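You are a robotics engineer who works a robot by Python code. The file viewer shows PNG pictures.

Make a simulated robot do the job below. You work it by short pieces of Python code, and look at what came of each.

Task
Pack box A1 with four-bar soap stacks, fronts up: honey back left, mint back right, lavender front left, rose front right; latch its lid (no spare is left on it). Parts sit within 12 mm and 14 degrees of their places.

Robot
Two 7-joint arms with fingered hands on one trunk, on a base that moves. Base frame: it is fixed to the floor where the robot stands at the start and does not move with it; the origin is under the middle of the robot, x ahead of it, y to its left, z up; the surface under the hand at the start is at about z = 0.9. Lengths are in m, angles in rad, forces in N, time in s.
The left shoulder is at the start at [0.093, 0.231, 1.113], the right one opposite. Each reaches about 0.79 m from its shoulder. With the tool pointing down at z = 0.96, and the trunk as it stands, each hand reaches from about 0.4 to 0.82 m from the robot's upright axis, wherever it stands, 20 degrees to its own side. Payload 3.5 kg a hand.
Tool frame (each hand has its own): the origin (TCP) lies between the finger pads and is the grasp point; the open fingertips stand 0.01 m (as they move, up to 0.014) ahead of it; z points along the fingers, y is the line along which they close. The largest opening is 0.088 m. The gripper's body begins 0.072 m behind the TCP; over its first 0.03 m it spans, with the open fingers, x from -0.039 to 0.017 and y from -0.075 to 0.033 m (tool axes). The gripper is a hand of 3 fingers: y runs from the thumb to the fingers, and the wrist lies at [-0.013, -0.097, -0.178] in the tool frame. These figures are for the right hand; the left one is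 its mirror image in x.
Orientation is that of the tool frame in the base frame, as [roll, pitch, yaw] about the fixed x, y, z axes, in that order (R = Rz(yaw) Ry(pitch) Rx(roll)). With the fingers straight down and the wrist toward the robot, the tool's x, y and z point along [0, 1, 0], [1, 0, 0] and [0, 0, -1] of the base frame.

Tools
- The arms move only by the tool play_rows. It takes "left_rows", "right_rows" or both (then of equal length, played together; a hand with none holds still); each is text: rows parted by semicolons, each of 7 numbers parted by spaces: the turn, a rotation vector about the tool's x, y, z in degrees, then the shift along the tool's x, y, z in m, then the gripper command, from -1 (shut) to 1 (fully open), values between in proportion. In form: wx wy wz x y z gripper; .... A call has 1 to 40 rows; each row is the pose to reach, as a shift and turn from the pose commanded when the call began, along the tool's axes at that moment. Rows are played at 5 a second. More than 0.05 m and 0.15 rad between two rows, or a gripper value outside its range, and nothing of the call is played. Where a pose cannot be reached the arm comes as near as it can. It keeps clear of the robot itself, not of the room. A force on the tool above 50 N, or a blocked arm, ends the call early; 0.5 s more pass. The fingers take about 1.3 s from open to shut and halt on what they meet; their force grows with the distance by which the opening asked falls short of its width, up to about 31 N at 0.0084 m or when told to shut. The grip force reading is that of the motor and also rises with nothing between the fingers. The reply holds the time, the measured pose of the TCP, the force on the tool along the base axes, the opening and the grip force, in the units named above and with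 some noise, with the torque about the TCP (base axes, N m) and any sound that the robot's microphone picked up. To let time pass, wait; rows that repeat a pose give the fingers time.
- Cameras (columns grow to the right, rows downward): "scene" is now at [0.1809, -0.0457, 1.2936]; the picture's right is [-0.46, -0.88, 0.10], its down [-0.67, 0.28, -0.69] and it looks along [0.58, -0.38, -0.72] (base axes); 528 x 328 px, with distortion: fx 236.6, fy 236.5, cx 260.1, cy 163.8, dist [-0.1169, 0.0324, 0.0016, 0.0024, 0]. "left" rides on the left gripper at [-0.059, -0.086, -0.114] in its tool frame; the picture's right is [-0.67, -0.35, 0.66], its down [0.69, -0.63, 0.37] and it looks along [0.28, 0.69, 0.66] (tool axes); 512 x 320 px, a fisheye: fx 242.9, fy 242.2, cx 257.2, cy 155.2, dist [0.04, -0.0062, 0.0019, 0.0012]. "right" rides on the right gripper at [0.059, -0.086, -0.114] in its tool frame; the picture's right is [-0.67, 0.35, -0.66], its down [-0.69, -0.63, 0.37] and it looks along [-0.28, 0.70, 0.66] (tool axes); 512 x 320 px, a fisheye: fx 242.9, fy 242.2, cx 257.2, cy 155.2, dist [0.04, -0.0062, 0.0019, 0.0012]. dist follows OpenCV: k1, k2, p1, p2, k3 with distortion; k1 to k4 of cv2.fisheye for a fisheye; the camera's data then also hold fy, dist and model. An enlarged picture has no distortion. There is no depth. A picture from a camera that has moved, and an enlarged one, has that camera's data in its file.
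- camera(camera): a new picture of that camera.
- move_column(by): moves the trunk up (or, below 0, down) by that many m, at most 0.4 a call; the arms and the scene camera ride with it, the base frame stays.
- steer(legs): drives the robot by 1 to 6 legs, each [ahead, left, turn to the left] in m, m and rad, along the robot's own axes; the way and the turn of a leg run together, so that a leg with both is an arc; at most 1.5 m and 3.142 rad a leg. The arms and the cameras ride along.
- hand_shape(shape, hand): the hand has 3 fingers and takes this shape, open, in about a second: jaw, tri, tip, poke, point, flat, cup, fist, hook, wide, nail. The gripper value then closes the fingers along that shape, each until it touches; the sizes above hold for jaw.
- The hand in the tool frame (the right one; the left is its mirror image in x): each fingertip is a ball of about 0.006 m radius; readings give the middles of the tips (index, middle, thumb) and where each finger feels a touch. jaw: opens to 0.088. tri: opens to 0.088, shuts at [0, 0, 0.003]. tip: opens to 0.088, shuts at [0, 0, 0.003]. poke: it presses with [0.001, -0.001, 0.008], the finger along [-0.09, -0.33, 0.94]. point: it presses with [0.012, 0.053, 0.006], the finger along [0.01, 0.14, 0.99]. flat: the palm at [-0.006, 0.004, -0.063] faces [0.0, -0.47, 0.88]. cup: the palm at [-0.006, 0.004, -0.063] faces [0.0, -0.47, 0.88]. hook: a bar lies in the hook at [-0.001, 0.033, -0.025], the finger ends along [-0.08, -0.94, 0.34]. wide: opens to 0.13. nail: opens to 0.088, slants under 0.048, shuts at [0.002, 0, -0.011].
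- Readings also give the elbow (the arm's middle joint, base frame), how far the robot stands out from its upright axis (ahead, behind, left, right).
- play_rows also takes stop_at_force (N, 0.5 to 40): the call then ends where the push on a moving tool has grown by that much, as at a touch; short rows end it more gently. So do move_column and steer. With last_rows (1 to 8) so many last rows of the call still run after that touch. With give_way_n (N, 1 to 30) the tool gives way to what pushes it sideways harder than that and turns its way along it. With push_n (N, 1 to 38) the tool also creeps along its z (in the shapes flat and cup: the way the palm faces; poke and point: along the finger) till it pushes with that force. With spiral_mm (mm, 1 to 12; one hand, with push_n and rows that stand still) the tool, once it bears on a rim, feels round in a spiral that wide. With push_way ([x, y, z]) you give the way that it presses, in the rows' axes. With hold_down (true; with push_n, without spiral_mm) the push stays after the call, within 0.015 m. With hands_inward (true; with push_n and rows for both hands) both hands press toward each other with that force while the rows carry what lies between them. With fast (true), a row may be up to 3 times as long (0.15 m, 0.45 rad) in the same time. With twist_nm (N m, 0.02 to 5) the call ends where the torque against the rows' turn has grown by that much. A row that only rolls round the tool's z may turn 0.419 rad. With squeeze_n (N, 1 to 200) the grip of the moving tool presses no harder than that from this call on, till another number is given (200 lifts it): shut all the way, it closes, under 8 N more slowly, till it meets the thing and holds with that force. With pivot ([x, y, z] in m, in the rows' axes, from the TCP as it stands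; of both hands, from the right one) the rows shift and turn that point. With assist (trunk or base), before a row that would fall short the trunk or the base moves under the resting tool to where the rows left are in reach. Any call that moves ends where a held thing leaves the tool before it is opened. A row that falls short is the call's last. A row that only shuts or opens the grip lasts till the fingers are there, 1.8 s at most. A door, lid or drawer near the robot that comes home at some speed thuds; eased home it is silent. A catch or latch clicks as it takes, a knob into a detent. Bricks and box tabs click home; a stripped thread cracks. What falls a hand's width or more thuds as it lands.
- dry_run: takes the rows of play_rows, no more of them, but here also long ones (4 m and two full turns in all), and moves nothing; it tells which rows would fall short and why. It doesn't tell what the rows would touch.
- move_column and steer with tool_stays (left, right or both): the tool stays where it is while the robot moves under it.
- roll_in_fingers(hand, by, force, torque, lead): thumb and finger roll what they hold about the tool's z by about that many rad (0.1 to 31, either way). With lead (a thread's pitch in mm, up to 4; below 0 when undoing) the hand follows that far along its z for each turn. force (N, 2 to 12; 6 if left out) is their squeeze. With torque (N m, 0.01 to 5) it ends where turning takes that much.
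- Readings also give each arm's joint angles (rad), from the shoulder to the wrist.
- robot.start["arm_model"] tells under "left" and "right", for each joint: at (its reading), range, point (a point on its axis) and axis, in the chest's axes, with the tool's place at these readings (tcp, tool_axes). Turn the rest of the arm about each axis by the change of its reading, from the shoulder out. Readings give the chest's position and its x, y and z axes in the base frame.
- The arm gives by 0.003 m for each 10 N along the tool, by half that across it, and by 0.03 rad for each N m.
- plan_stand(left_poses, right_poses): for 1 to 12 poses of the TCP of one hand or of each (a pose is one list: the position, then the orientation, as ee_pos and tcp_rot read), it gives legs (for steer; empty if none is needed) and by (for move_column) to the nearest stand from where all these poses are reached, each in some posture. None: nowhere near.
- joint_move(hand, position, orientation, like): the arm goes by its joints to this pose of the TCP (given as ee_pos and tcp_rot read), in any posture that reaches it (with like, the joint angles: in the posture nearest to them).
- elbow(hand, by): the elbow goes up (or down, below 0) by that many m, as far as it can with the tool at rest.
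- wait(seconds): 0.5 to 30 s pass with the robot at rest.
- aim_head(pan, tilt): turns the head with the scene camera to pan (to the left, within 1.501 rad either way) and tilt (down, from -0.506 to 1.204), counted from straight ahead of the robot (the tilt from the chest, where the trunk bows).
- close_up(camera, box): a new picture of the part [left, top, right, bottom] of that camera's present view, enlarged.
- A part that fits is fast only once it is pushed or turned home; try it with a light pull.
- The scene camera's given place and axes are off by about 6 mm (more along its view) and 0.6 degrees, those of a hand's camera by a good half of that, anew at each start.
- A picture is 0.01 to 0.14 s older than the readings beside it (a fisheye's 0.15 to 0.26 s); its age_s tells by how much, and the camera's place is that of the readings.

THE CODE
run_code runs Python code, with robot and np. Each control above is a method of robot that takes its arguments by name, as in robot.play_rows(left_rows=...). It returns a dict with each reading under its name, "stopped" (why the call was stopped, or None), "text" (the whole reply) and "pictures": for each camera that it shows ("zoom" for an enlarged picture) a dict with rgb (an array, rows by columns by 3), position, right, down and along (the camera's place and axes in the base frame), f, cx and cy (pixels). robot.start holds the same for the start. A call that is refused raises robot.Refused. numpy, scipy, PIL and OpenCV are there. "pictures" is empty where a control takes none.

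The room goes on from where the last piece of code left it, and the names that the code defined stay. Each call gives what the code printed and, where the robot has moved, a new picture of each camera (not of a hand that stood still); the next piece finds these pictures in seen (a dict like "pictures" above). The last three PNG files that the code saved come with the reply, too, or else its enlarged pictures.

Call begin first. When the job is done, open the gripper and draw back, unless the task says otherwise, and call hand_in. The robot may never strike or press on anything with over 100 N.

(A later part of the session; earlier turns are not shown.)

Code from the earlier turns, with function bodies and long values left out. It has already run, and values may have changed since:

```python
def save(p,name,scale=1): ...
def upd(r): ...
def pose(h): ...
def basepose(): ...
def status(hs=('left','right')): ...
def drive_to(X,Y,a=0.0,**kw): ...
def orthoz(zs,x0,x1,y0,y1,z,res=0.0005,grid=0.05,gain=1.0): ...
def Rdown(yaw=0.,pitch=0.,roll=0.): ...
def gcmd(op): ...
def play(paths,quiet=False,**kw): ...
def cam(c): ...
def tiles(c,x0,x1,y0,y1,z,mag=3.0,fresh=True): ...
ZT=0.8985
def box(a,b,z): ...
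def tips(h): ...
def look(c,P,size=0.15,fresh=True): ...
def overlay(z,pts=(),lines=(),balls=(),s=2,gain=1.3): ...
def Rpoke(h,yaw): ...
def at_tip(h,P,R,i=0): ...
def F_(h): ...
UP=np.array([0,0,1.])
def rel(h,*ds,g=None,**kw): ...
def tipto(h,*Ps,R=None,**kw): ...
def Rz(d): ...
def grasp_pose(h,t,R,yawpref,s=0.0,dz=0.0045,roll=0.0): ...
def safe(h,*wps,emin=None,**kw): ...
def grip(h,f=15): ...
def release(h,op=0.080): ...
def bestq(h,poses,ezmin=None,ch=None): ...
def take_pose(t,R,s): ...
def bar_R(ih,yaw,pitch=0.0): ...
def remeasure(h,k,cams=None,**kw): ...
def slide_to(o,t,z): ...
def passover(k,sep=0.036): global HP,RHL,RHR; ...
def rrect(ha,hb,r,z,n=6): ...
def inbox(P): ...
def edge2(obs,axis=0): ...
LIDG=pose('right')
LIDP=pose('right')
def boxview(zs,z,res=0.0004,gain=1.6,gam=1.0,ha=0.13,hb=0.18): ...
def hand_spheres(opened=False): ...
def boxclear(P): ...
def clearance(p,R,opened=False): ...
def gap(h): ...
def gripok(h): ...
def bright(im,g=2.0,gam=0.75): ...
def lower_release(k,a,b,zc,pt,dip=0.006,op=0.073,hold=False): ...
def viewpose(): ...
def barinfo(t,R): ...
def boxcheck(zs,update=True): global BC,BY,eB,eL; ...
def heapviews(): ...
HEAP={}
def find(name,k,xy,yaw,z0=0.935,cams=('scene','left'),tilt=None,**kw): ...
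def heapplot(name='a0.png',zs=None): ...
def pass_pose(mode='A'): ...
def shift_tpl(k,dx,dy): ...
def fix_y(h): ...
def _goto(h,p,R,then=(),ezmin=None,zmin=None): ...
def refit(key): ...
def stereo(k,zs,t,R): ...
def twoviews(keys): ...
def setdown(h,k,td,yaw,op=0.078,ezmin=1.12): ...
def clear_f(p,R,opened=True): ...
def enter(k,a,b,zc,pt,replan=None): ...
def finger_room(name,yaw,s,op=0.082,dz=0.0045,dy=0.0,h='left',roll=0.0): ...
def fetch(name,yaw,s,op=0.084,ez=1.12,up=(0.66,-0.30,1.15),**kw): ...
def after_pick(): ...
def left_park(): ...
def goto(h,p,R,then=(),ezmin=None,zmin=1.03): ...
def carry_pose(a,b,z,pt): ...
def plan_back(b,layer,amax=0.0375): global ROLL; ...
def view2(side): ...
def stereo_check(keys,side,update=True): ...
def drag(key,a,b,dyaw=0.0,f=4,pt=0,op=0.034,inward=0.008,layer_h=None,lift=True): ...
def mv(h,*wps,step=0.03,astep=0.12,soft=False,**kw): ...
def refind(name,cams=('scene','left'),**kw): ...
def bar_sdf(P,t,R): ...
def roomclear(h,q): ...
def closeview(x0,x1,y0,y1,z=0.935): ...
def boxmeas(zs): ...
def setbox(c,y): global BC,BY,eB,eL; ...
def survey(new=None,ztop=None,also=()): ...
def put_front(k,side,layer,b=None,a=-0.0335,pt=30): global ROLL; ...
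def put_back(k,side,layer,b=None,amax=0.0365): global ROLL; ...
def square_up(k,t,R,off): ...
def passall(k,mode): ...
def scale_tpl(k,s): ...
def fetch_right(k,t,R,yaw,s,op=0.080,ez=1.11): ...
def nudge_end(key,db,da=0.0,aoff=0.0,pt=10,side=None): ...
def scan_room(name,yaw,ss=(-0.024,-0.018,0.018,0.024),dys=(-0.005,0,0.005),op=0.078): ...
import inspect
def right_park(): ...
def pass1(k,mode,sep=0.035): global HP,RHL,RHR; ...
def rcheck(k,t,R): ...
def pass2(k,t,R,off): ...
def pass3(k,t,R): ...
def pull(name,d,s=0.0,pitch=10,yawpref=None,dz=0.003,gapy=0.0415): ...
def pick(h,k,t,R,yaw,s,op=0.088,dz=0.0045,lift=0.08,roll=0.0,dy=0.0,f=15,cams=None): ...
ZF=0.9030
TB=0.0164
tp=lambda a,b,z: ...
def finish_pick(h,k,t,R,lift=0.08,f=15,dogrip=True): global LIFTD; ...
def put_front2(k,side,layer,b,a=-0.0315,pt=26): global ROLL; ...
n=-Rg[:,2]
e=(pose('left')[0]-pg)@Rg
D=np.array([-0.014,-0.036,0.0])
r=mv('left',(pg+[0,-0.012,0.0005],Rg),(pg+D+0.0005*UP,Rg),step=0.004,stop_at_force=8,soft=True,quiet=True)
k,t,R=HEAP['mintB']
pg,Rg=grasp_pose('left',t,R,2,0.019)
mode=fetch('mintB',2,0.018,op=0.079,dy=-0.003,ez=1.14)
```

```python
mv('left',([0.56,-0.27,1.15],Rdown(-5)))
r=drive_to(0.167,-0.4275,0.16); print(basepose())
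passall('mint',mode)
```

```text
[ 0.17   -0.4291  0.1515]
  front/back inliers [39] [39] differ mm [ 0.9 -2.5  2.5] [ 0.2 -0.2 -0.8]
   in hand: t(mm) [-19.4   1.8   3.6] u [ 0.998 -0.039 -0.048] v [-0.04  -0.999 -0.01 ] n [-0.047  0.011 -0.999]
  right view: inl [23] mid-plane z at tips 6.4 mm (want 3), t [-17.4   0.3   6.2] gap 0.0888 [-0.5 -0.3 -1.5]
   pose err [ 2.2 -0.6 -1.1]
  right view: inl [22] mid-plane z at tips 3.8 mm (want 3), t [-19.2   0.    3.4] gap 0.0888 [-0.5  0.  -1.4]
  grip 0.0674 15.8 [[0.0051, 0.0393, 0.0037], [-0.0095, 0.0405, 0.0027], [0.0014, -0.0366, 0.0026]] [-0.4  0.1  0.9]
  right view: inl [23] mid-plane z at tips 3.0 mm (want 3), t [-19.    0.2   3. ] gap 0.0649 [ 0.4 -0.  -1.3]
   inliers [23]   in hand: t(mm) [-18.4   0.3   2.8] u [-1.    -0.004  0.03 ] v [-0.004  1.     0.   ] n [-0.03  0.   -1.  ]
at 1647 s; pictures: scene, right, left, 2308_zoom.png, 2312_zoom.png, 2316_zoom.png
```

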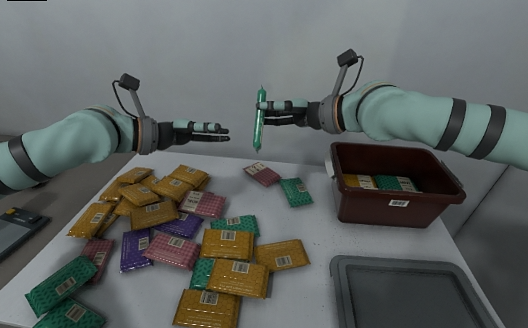

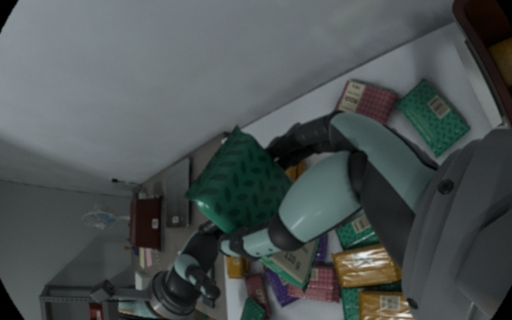

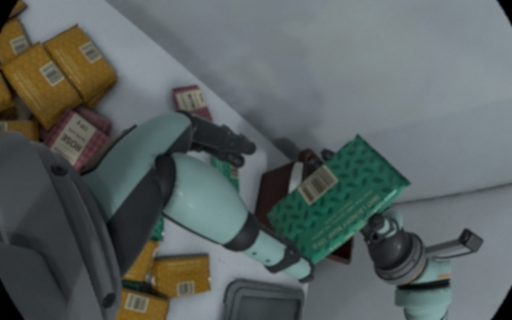

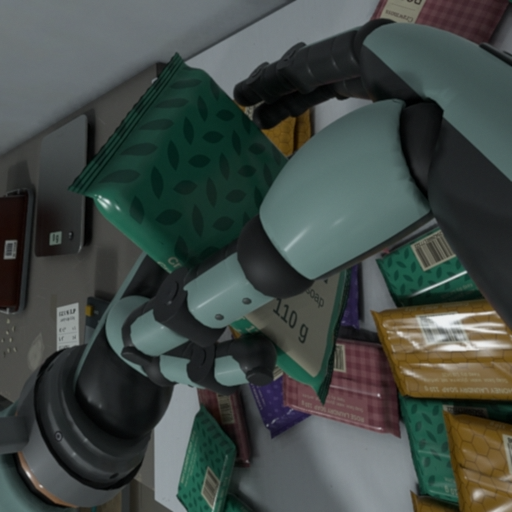

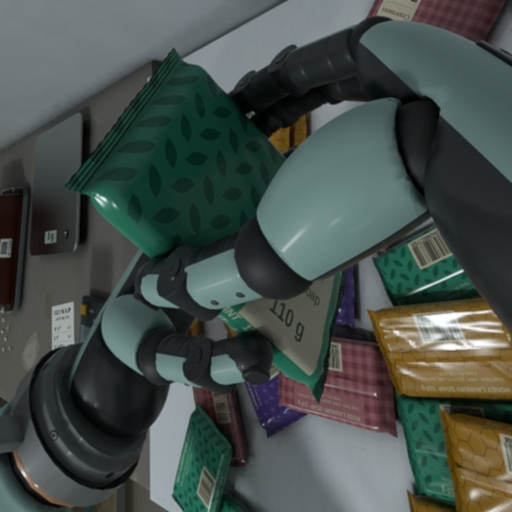

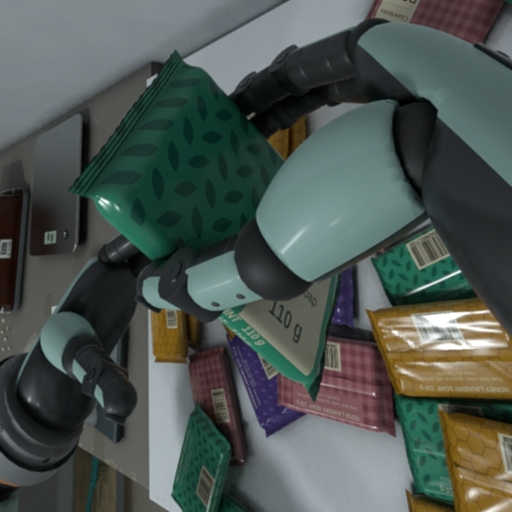

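```python
left_park(); upd(robot.aim_head(pan=-0.3,tilt=0.6))
put_back('mintF','R',4,b=-0.060,amax=0.0345)
right_park()
```

```text
inliers [23, 13]   in hand: t(mm) [-18.3  -0.    4. ] u [-0.998 -0.027  0.063] v [-0.028  0.999 -0.016] n [-0.063 -0.017 -0.998]
  back plan [  0.0344   0.9845 -10.    ] roll 0
  min clear {'thumb': 65, 'fing': 3, 'palm': 39, 'cam': 38, 'wrist': 62, 'flange': 45}
  down: bar at [ 0.0355 -0.0611  0.0006] free [-0.   0.2 -1.6] {'thumb': 66, 'fing': 0, 'palm': 38, 'cam': 39, 'wrist': 63, 'flange': 47} 
   box shift mm/deg [ 0.8  0.1 -0.1]
   ('BR', 4) a 39.3 b -58.8 h 57.1 yaw 2.8 tilt 0.8 print up [50] | at nominal height a 39.0 b -58.7
   ('FR', 4) a -37.1 b -57.5 h 57.0 yaw 0.3 tilt 1.2 print up [46] | at nominal height a -37.1 b -57.2
at 1664 s; pictures: scene, right, left, a0.png
```

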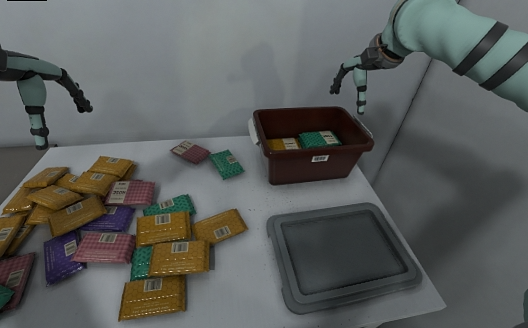

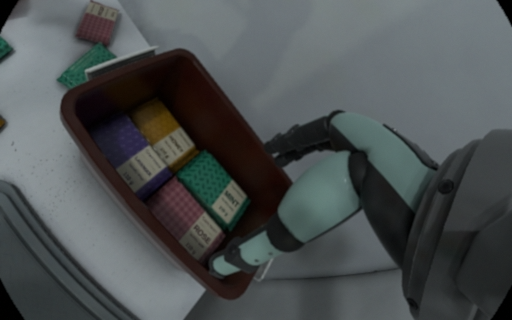

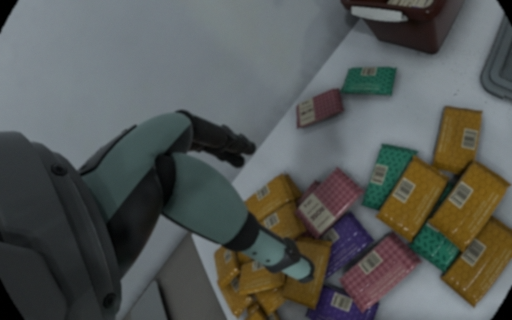

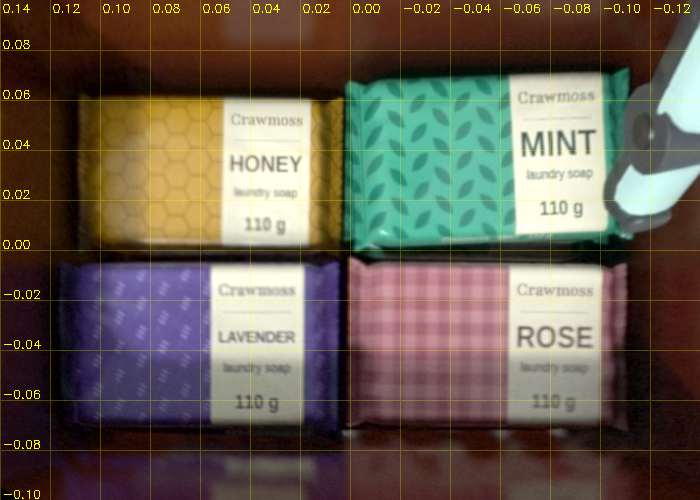

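```python
upd(robot.aim_head(pan=0.1,tilt=0.9))
mv('left',([0.60,-0.31,1.11],Rdown(-5))); upd(robot.wait(seconds=0.6)); cam('scene');cam('left')
refind('honeyE',docoarse=True,rng=0.012,angs=range(-6,7,3)); refind('honeyD')
print(finger_room('honeyE',-1,-0.019,op=0.08,dy=-0.002))
mode=fetch('honeyE',-1,-0.019,op=0.08,dy=-0.002,dz=0.005); print(mode)
```

```text
honeyE honey: t [ 0.5601 -0.3288  0.9221] yaw 89.4 n [ 0.01 -0.    1.  ] inl [48, 36] [0.69, 0.38]
honeyD honey: t [ 0.6361 -0.2858  0.9172] yaw 97.3 n [-0.24 -0.1   0.97] inl [40, 30] 
('thumb/fingers mm', {'honeyD': (np.float64(91.9), np.float64(5.8))}, 'tip z', array([0.924, 0.923, 0.923]))
honey: t [ 0.5601 -0.3291  0.922 ] yaw 89.5 n [ 0.01 -0.    1.  ] inl [3, 21] 
  at grasp, off (tool mm) [ 0.5 -1.  -1.2] [ 0.3 -0.2  0.6]  
   again [2.5 0.2 0.7] False
  grip 0.0675 15.0 [[-0.0047, 0.0405, 0.0052], [0.0093, 0.0401, 0.0032], [-0.0006, -0.0365, 0.002]] [ 0.6 -0.4  0. ]
   inliers [16, 2]   in hand: t(mm) [18.1  2.4  4. ] u [0.997 0.031 0.065] v [ 0.03  -0.999  0.021] n [ 0.066 -0.019 -0.998]
A
at 1680 s; pictures: scene, left, 2360_zoom.png, 2368_zoom.png, 2370_zoom.png
```

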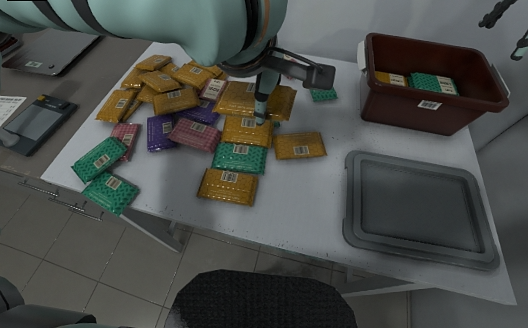

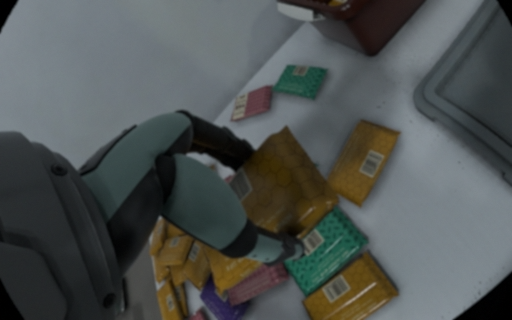

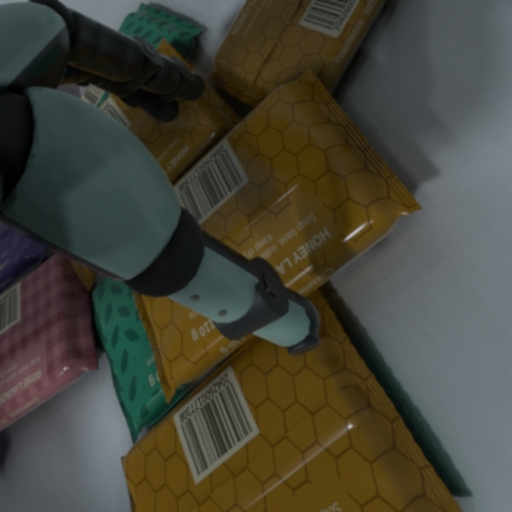

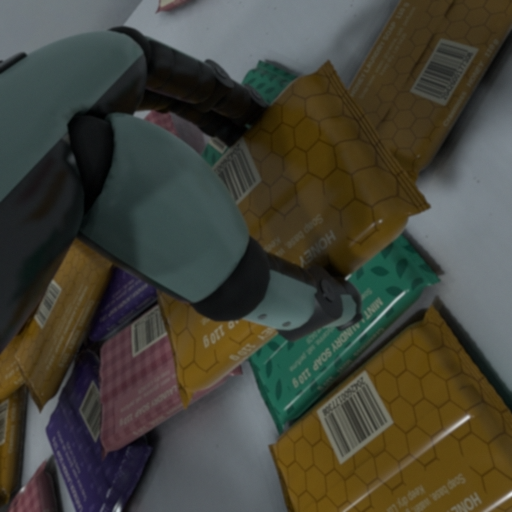

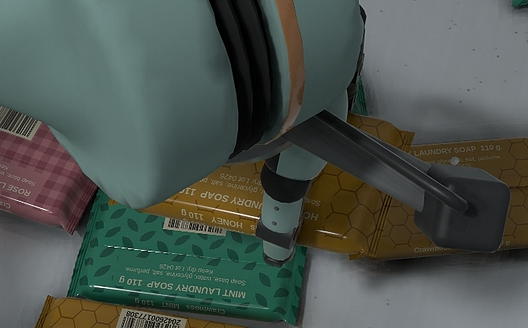

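```python
passall('honey',mode)
```

```text
front/back inliers [53] [6] differ mm [ 4.1 -5.2  1.3] [ 4.6 -3.8  2.6]
   in hand: t(mm) [19.8  0.6  4.5] u [0.999 0.008 0.041] v [ 0.007 -1.     0.022] n [ 0.041 -0.021 -0.999]
  right view: inl [42] mid-plane z at tips 3.8 mm (want 3), t [16.6  0.3  3.9] gap 0.0861 [-0.2 -0.  -1.1]
   pose err [-1.8  1.6  0.7]
  right view: inl [39] mid-plane z at tips 2.6 mm (want 3), t [14.1  0.   2.8] gap 0.0861 [ 0.7  0.4 -0.8]
  grip 0.0634 14.6 [[0.005, 0.0388, 0.0049], [-0.0094, 0.04, 0.0028], [0.0002, -0.0375, 0.003]] [-0.6  0.5  1.6]
  right view: inl [38] mid-plane z at tips 3.9 mm (want 3), t [13.8 -0.   3.1] gap 0.0638 [ 2.2 -0.6 -1.9]
   inliers [38]   in hand: t(mm) [13.3  0.1  3.5] u [-0.999  0.021  0.048] v [ 0.02   1.    -0.024] n [-0.048 -0.023 -0.999]
at 1700 s; pictures: scene, right, left, 2389_zoom.png, 2393_zoom.png, 2397_zoom.png
```

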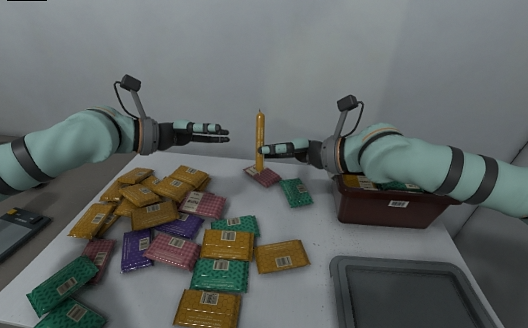

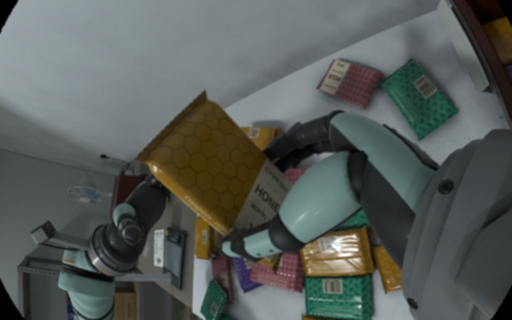

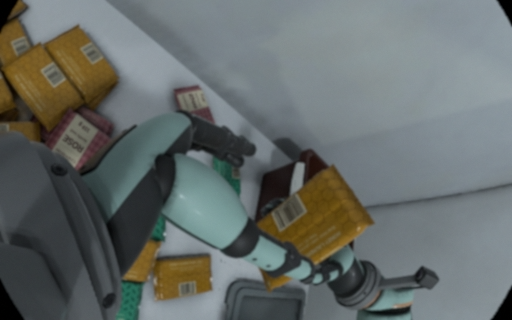

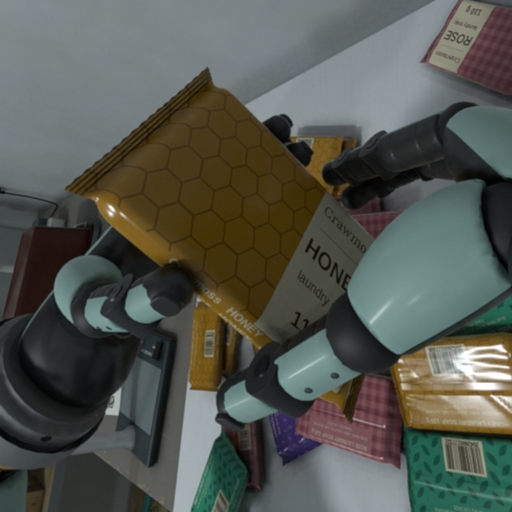

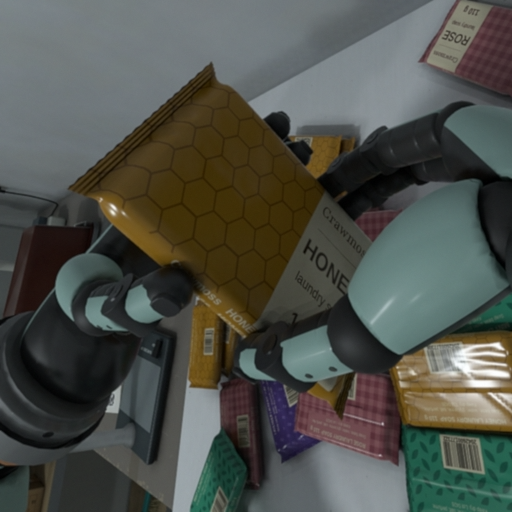

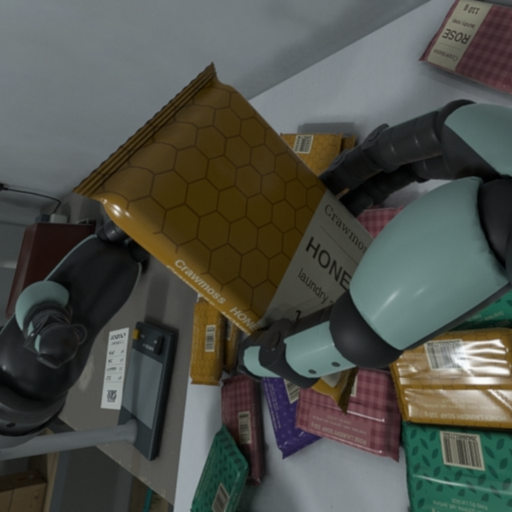

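```python
left_park(); upd(robot.aim_head(pan=-0.3,tilt=0.6))
put_back('honeyF','L',4,b=0.0615,amax=0.0345)
zs=survey(ztop=ZF+4*TB,also=[('BL',4),('BR',4),('FL',4),('FR',4)])
```

```text
(via raised pose)
   inliers [26, 0]   in hand: t(mm) [14.3  0.7  6.1] u [-1.     0.008  0.01 ] v [ 0.008  0.999 -0.034] n [-0.01  -0.034 -0.999]
  back plan [  0.0345   0.9804 -10.    ] roll 0
  min clear {'thumb': 67, 'fing': 4, 'palm': 38, 'cam': 43, 'wrist': 63, 'flange': 46}
  down: bar at [0.0352 0.0607 0.0009] free [-0.7 -0.2 -1.6] {'thumb': 65, 'fing': 1, 'palm': 37, 'cam': 45, 'wrist': 65, 'flange': 48} 
   box shift mm/deg [-0.6  1.1  0.1]
   ('BL', 4) a 37.7 b 57.8 h 57.8 yaw 2.2 tilt 0.6 print up [46] | at nominal height a 37.7 b 57.7
   ('FL', 4) a -38.0 b 61.6 h 57.1 yaw 0.1 tilt 1.1 print up [45] | at nominal height a -38.1 b 61.6
   box shift mm/deg [ 0.2 -0.4  0. ]
   ('BL', 4) a 38.0 b 58.3 h 57.2 yaw 2.1 tilt 0.5 print up [47] | at nominal height a 37.8 b 58.2
   ('BR', 4) a 39.2 b -61.2 h 57.1 yaw 1.4 tilt 0.8 print up [48] | at nominal height a 38.8 b -61.1
   ('FL', 4) a -37.7 b 62.2 h 56.5 yaw 0.0 tilt 1.0 print up [45] | at nominal height a -37.8 b 62.1
   ('FR', 4) a -37.2 b -57.5 h 56.9 yaw 0.1 tilt 1.2 print up [46] | at nominal height a -37.2 b -57.1
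at 1730 s; pictures: scene, right, left, a0.png
```

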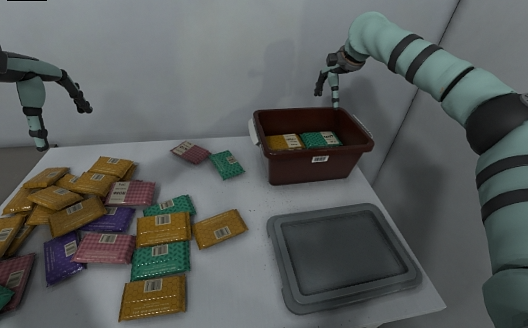

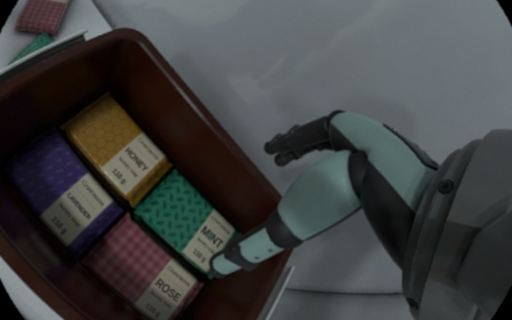

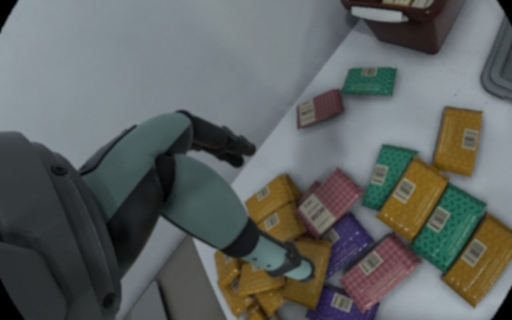

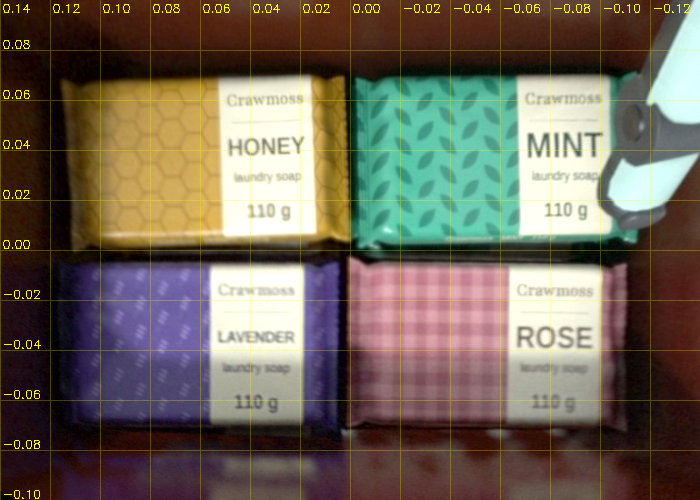

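```python
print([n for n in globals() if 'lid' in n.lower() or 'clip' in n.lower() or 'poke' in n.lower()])
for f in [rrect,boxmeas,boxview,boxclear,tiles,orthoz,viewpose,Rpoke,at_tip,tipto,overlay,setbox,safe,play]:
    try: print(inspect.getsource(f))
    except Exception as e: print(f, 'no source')
print(LIDG,LIDP)
right_park(); 
z=look('scene',box(0,0,1.02),0.40); save(bright(z['rgb'],1.5,0.8),'a1.png')
```

```text
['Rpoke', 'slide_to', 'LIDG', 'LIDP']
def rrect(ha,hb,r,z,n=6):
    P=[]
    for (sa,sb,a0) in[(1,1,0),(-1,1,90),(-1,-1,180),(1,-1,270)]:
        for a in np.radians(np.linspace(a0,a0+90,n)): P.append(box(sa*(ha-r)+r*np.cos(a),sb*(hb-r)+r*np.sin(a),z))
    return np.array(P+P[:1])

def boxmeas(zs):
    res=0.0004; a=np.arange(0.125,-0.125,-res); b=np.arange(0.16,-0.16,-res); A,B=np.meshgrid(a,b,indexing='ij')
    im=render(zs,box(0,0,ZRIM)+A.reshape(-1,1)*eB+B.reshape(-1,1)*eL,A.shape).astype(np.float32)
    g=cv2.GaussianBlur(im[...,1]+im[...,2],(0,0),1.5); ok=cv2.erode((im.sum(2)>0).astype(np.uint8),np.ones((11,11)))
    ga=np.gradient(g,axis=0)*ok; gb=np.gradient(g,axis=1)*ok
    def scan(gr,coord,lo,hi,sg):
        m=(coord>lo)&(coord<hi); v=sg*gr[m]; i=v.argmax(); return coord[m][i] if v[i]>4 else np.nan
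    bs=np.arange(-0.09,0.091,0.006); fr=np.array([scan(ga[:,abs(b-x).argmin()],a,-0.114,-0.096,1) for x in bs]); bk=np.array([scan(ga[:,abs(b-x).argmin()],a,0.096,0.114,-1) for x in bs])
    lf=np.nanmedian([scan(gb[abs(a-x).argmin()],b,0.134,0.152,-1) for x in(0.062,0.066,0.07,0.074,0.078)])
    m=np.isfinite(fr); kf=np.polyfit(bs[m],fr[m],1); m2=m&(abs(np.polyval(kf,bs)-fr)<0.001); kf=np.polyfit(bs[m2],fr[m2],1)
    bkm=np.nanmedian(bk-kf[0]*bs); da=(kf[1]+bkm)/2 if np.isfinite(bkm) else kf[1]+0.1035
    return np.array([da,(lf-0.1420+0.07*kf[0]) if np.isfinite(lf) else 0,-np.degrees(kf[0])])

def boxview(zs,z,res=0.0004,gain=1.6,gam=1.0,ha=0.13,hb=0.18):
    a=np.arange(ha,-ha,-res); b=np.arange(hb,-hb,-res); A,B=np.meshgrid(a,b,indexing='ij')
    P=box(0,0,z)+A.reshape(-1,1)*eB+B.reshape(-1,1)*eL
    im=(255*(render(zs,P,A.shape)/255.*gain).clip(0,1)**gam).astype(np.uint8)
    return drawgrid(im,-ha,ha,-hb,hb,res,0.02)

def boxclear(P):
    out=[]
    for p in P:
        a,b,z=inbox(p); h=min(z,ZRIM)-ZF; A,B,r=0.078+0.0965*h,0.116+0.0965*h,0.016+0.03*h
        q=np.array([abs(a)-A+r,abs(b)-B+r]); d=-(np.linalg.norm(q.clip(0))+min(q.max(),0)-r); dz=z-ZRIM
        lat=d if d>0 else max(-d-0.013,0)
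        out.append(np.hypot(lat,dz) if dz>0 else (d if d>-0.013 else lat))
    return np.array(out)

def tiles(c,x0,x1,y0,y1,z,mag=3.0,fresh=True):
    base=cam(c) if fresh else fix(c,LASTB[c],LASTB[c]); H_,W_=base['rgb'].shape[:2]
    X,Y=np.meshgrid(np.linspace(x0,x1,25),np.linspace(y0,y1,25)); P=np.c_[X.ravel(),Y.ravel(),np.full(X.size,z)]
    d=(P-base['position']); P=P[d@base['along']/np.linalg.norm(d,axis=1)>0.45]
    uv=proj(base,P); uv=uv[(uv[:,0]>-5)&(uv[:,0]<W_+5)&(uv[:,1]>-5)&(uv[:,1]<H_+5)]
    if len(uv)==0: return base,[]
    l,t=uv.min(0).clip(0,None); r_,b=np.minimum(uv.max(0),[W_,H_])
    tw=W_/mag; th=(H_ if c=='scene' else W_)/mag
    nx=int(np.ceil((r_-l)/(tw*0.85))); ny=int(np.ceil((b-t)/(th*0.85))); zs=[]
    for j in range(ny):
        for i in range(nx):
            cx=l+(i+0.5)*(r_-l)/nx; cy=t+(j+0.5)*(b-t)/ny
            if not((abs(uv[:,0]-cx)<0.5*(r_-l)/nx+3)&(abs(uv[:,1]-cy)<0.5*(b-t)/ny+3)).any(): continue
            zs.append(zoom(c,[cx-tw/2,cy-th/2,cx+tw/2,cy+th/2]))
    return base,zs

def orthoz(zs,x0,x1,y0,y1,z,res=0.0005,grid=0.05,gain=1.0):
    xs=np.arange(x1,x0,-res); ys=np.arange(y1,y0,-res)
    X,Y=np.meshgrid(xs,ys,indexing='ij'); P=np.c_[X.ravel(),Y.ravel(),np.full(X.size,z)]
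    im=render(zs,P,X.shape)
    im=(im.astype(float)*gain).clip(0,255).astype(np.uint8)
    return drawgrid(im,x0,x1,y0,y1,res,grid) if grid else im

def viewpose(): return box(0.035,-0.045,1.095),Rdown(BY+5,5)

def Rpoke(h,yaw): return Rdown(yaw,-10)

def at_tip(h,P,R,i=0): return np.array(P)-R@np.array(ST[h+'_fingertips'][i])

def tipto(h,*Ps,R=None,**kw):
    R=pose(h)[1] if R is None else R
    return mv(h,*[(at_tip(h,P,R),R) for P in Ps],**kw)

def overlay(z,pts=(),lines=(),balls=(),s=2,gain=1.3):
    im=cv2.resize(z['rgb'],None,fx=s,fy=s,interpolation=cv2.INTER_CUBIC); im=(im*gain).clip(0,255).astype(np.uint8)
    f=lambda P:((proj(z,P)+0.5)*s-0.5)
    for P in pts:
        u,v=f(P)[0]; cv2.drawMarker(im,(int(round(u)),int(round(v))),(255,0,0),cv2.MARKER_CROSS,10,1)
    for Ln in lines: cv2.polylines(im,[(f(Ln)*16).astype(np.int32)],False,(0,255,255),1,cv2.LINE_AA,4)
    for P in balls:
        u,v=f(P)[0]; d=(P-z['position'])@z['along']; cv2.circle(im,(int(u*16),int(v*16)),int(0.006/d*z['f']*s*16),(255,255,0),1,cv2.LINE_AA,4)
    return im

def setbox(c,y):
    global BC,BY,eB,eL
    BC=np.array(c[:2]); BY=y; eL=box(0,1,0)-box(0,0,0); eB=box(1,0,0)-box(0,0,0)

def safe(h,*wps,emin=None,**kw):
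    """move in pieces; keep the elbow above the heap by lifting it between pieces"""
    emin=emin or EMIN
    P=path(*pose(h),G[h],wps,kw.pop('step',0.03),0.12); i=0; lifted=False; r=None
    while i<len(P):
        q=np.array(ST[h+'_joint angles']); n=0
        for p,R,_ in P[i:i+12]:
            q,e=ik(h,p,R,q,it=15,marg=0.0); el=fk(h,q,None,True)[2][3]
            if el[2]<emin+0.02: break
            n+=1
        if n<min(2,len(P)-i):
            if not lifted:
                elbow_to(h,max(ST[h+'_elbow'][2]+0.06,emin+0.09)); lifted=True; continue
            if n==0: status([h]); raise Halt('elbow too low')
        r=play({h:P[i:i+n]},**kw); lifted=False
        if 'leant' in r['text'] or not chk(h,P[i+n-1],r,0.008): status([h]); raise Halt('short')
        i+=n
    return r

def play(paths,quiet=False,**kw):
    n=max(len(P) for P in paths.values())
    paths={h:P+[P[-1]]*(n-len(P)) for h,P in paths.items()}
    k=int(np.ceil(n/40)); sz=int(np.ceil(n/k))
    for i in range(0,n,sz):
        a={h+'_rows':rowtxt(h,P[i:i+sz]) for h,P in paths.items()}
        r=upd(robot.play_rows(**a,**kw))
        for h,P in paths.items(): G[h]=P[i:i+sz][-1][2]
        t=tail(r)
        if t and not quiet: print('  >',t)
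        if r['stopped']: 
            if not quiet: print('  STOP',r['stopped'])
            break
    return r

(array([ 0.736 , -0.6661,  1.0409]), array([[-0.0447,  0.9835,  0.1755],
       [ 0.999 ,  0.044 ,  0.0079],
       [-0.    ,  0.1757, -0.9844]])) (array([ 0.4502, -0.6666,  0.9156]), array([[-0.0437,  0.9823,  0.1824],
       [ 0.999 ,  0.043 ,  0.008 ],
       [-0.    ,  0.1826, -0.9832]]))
at 1736 s; pictures: scene, right, a1.png
```

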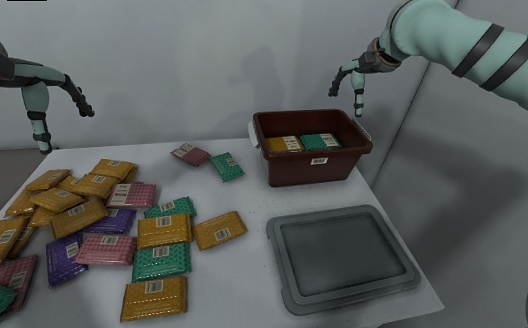

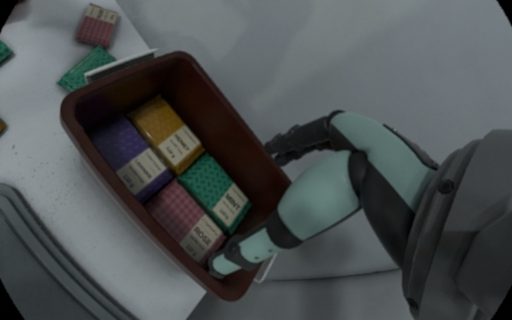

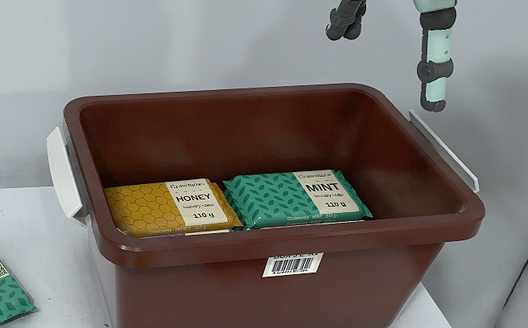

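```python
r=drive_to(-0.05,-0.42,-0.06); status()
upd(robot.aim_head(pan=-0.35,tilt=0.75))
pL,RL=LIDP
print(bestq('right',[(pL+0.12*UP,RL),(pL,RL)],1.05))
goto('right',np.array([0.50,-0.667,1.10]),Rdown(2.4,0),then=[(pL+0.03*UP,RL),(pL,RL)],ezmin=1.07); upd(robot.wait(seconds=0.6))
zr=tiles('right',0.41,0.68,-0.84,-0.49,0.91,mag=2.5)[1]; zsn=tiles('scene',0.41,0.68,-0.84,-0.49,0.91,mag=3)[1]
save(np.hstack([bright(orthoz(q,0.41,0.68,-0.84,-0.49,0.905,res=0.0005,grid=0.02),1.4,0.85) for q in(zr,zsn)]),'a0.png'); status(['right'])
```

```text
left p [ 0.4568 -0.2727  1.1907] x [0.38 0.93 0.  ] y [ 0.93 -0.38  0.  ] z [ 0. -0. -1.] F [ 1.3  0.9 -0.7] op 0.0812 gf 0.2 elb [0.282 0.008 1.224] q [ 1.56  1.08 -0.68  1.88  2.05 -2.01  1.44]
right p [ 0.4703 -0.7855  1.1488] x [0.04 1.   0.  ] y [ 1.   -0.04  0.  ] z [ 0.  0. -1.] F [ 0.7  0.3 -0.4] op 0.0834 gf 0.0 elb [ 0.111 -0.902  1.26 ] q [ 1.63  1.58 -1.16  1.72  1.96 -1.45  0.97]
base [-0.049  -0.3925 -0.0565] chest [-0.0396 -0.3933  1.1619] out [0.605, 0.264, 0.491, 0.568] trunk [-0.238, 0.216] t 1740.7 stopped None
(0.34635983091697486, array([ 0.8618,  1.2203, -0.4818,  2.1669,  1.3564, -1.6063,  1.3828]), array([ 0.1454, -0.8949,  1.11  ]))
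right p [ 0.4996 -0.6666  1.1018] x [-0.04  1.   -0.  ] y [ 1.    0.04 -0.  ] z [-0. -0. -1.] F [0.1 0.1 0.3] op 0.0834 gf 0.1 elb [ 0.194 -0.868  1.195] q [ 1.37  1.22 -0.82  1.79  1.74 -1.67  1.27]
base [-0.0487 -0.3926 -0.0565] chest [-0.0368 -0.3925  1.1627] out [0.628, 0.264, 0.492, 0.53] trunk [-0.238, 0.216] t 1743.9 stopped None
at 1745 s; pictures: scene, right, left, a0.png
```

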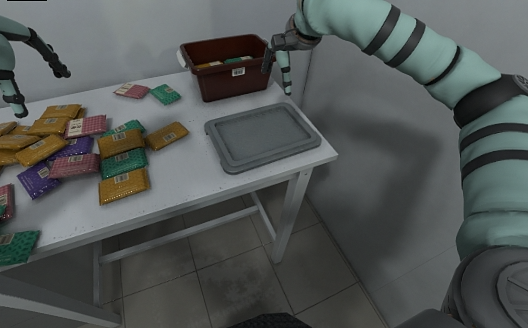

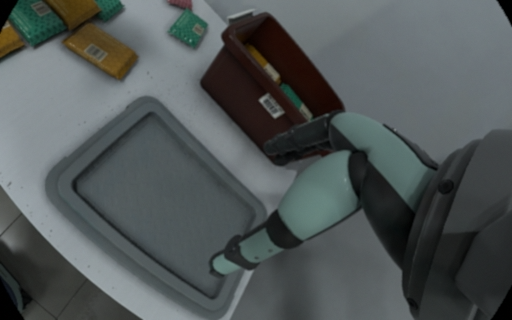

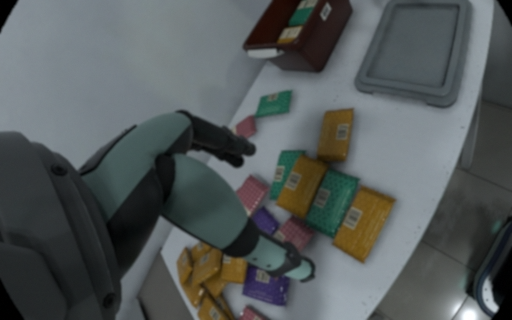

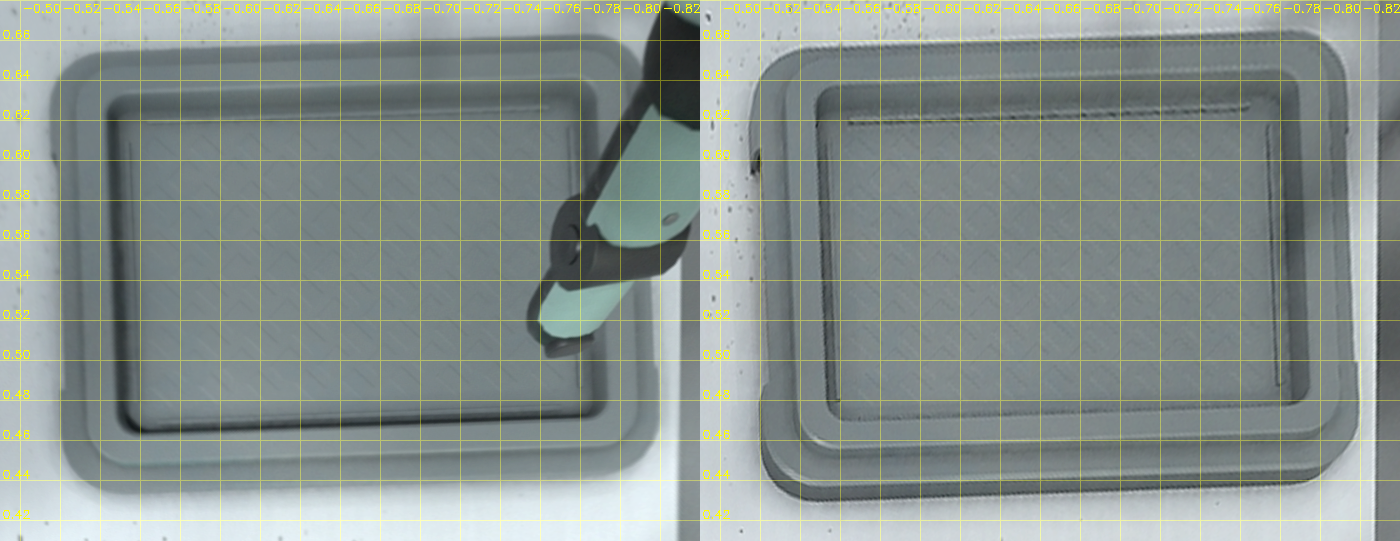

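```python
def rr0(ha,hb,r,z,n=8):
    P=[]
    for (sa,sb,a0) in[(1,1,0),(-1,1,90),(-1,-1,180),(1,-1,270)]:
        for a in np.radians(np.linspace(a0,a0+90,n)): P.append([sa*(ha-r)+r*np.cos(a),sb*(hb-r)+r*np.sin(a),z])
    return np.array(P+P[:1])
LM=[rr0(0.1095,0.147,0.028,0),rr0(0.1085,0.146,0.027,0.010),rr0(0.082,0.1195,0.009,0.016)]
def lidlines(t,R): return [t+c@R.T for c in LM]
LT=np.array([0.5462,-0.6655,ZT]); LR=Rz(2.0)
z1=look('right',LT,0.36); z2=look('scene',LT,0.33)
save(overlay(z1,lines=lidlines(LT,LR),s=2,gain=1.5),'a0.png'); save(overlay(z2,lines=lidlines(LT,LR),s=2,gain=1.5),'a1.png')
```

```text
at 1747 s; pictures: a0.png, a1.png
```

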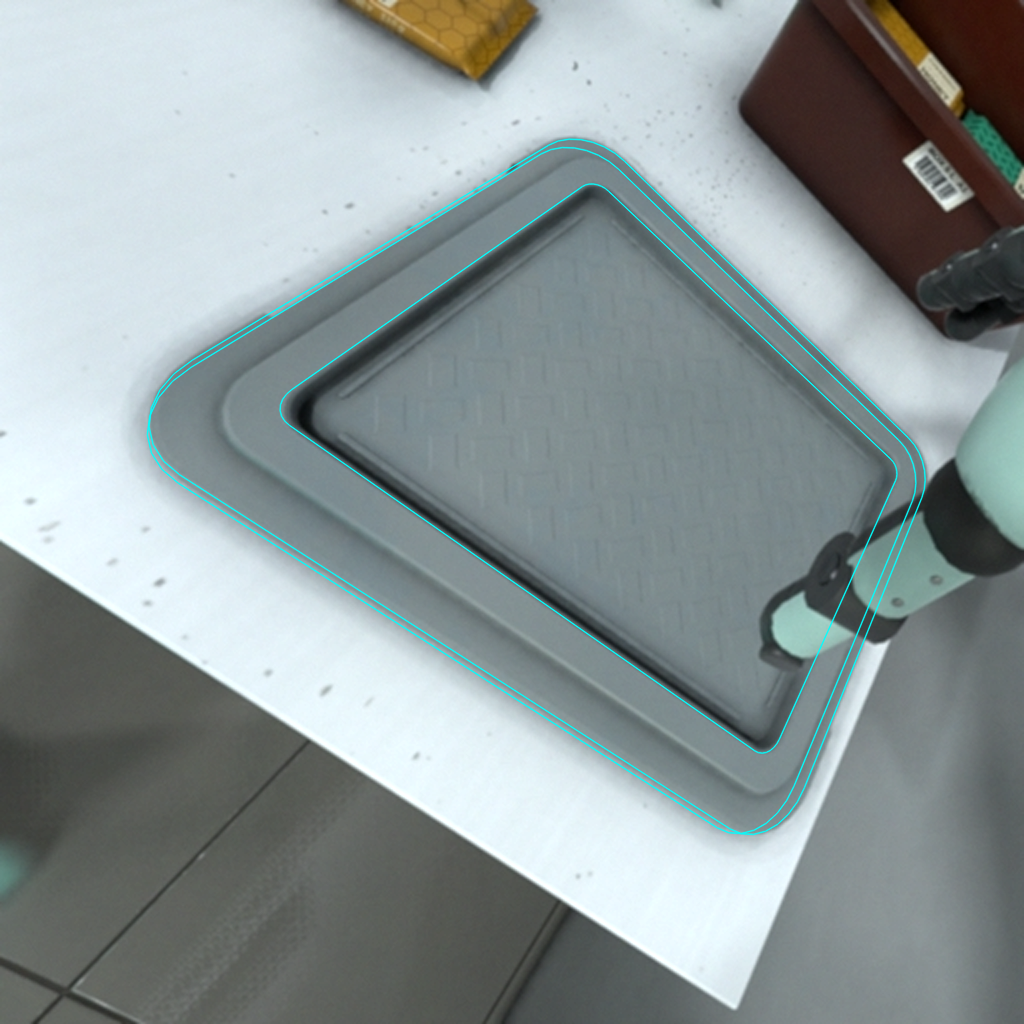

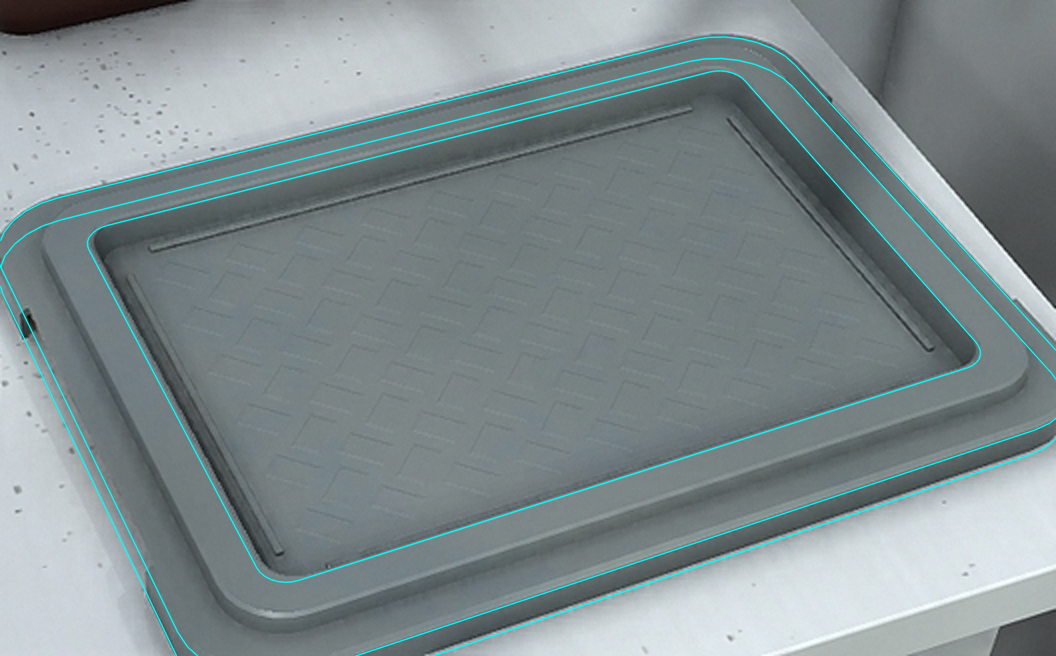

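```python
Rg=Rdown(2.0,-10); pg=LT+LR@[-0.096,0.002,0.0108]-0.003*Rg[:,2]; print(pg)
safe('right',(pg+0.06*UP,Rg,gcmd(0.044)),emin=1.0); mv('right',(pg+0.018*UP,Rg),step=0.014)
r=mv('right',(pg-0.002*UP,Rg),step=0.003,stop_at_force=3,soft=True,quiet=True); upd(robot.wait(seconds=0.5))
print(bool(r['stopped']),(pose('right')[0]-pg).round(4),F_('right').round(1)); print(((tips('right')-LT)@LR).round(4))
z1=look('right',pg,0.14); z2=look('scene',pg,0.14); status(['right'])
```

```text
[ 0.4497 -0.6669  0.9123]
True [-0.0019  0.0006  0.002 ] [ 0.5 -0.8  1.5]
[[-0.0698  0.0065  0.0174]
 [-0.0708 -0.007   0.0176]
 [-0.1259  0.0029  0.009 ]]
right p [ 0.4478 -0.6663  0.9143] x [-0.03  1.   -0.  ] y [0.98 0.03 0.17] z [ 0.17  0.   -0.99] F [ 0.5 -0.8  1.5] op 0.0436 gf 0.1 elb [ 0.134 -0.897  1.096] q [ 0.81  1.24 -0.85  2.13  0.92 -1.27  1.49]
base [-0.0488 -0.3926 -0.0565] chest [-0.0366 -0.3926  1.1627] out [0.566, 0.264, 0.491, 0.562] trunk [-0.24, 0.214] t 1753.9 stopped None
at 1754 s; pictures: scene, right, 2463_zoom.png, 2465_zoom.png
```

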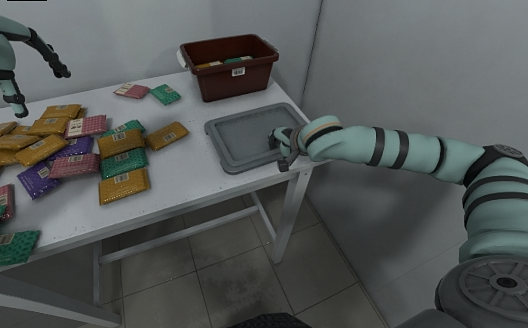

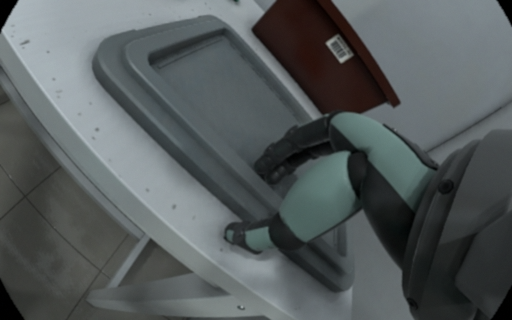

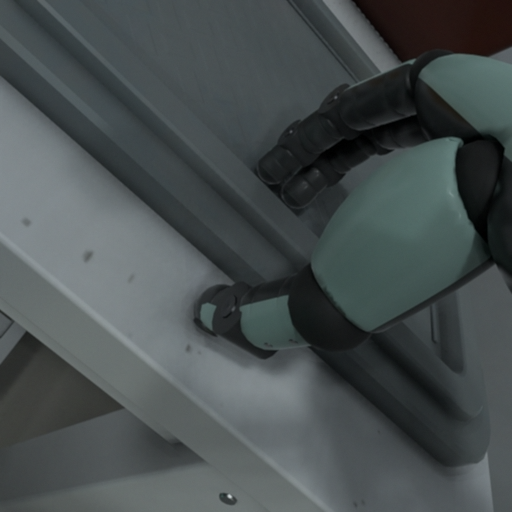

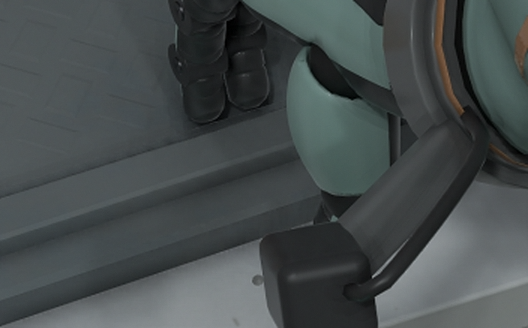

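```python
Rg=Rdown(2.0,-5.5); pg=LT+LR@[-0.0958,0.001,0.0108]-0.003*Rg[:,2]
mv('right',(pose('right')[0]+0.004*UP,),step=0.004); mv('right',(pg+0.005*UP,Rg,gcmd(0.037)),step=0.003,astep=0.04)
r=mv('right',(pg-0.002*UP,Rg),step=0.002,stop_at_force=3,soft=True,quiet=True); upd(robot.wait(seconds=0.5))
print(bool(r['stopped']),(pose('right')[0]-pg).round(4),F_('right').round(1)); print(((tips('right')-LT)@LR).round(4))
grip('right',22); upd(robot.wait(seconds=0.5)); print(((tips('right')-LT)@LR).round(4),gap('right'),F_('right').round(1))
z1=look('right',LT+[-0.04,0.03,0],0.22); Z_on=z1; P_on=pose('right')
save(overlay(z1,lines=lidlines(LT,LR),s=2,gain=1.7),'a0.png')
```

```text
True [-0.0001  0.0001  0.002 ] [ 0.3 -0.1 -0.4]
[[-0.0716  0.0055  0.0155]
 [-0.0719 -0.0085  0.0152]
 [-0.1212  0.0014  0.0108]]
  grip 0.0228 22.2 [[0.0031, 0.0173, 0.0024], [-0.0083, 0.0172, 0.0017], [0.0002, -0.0167, 0.0018]] [-1.5 -0.1  4.8]
[[-0.0792  0.0048  0.0175]
 [-0.0794 -0.0066  0.0182]
 [-0.1131  0.0019  0.015 ]] 0.02195 [-1.  -0.   4.3]
at 1762 s; pictures: scene, right, a0.png
```

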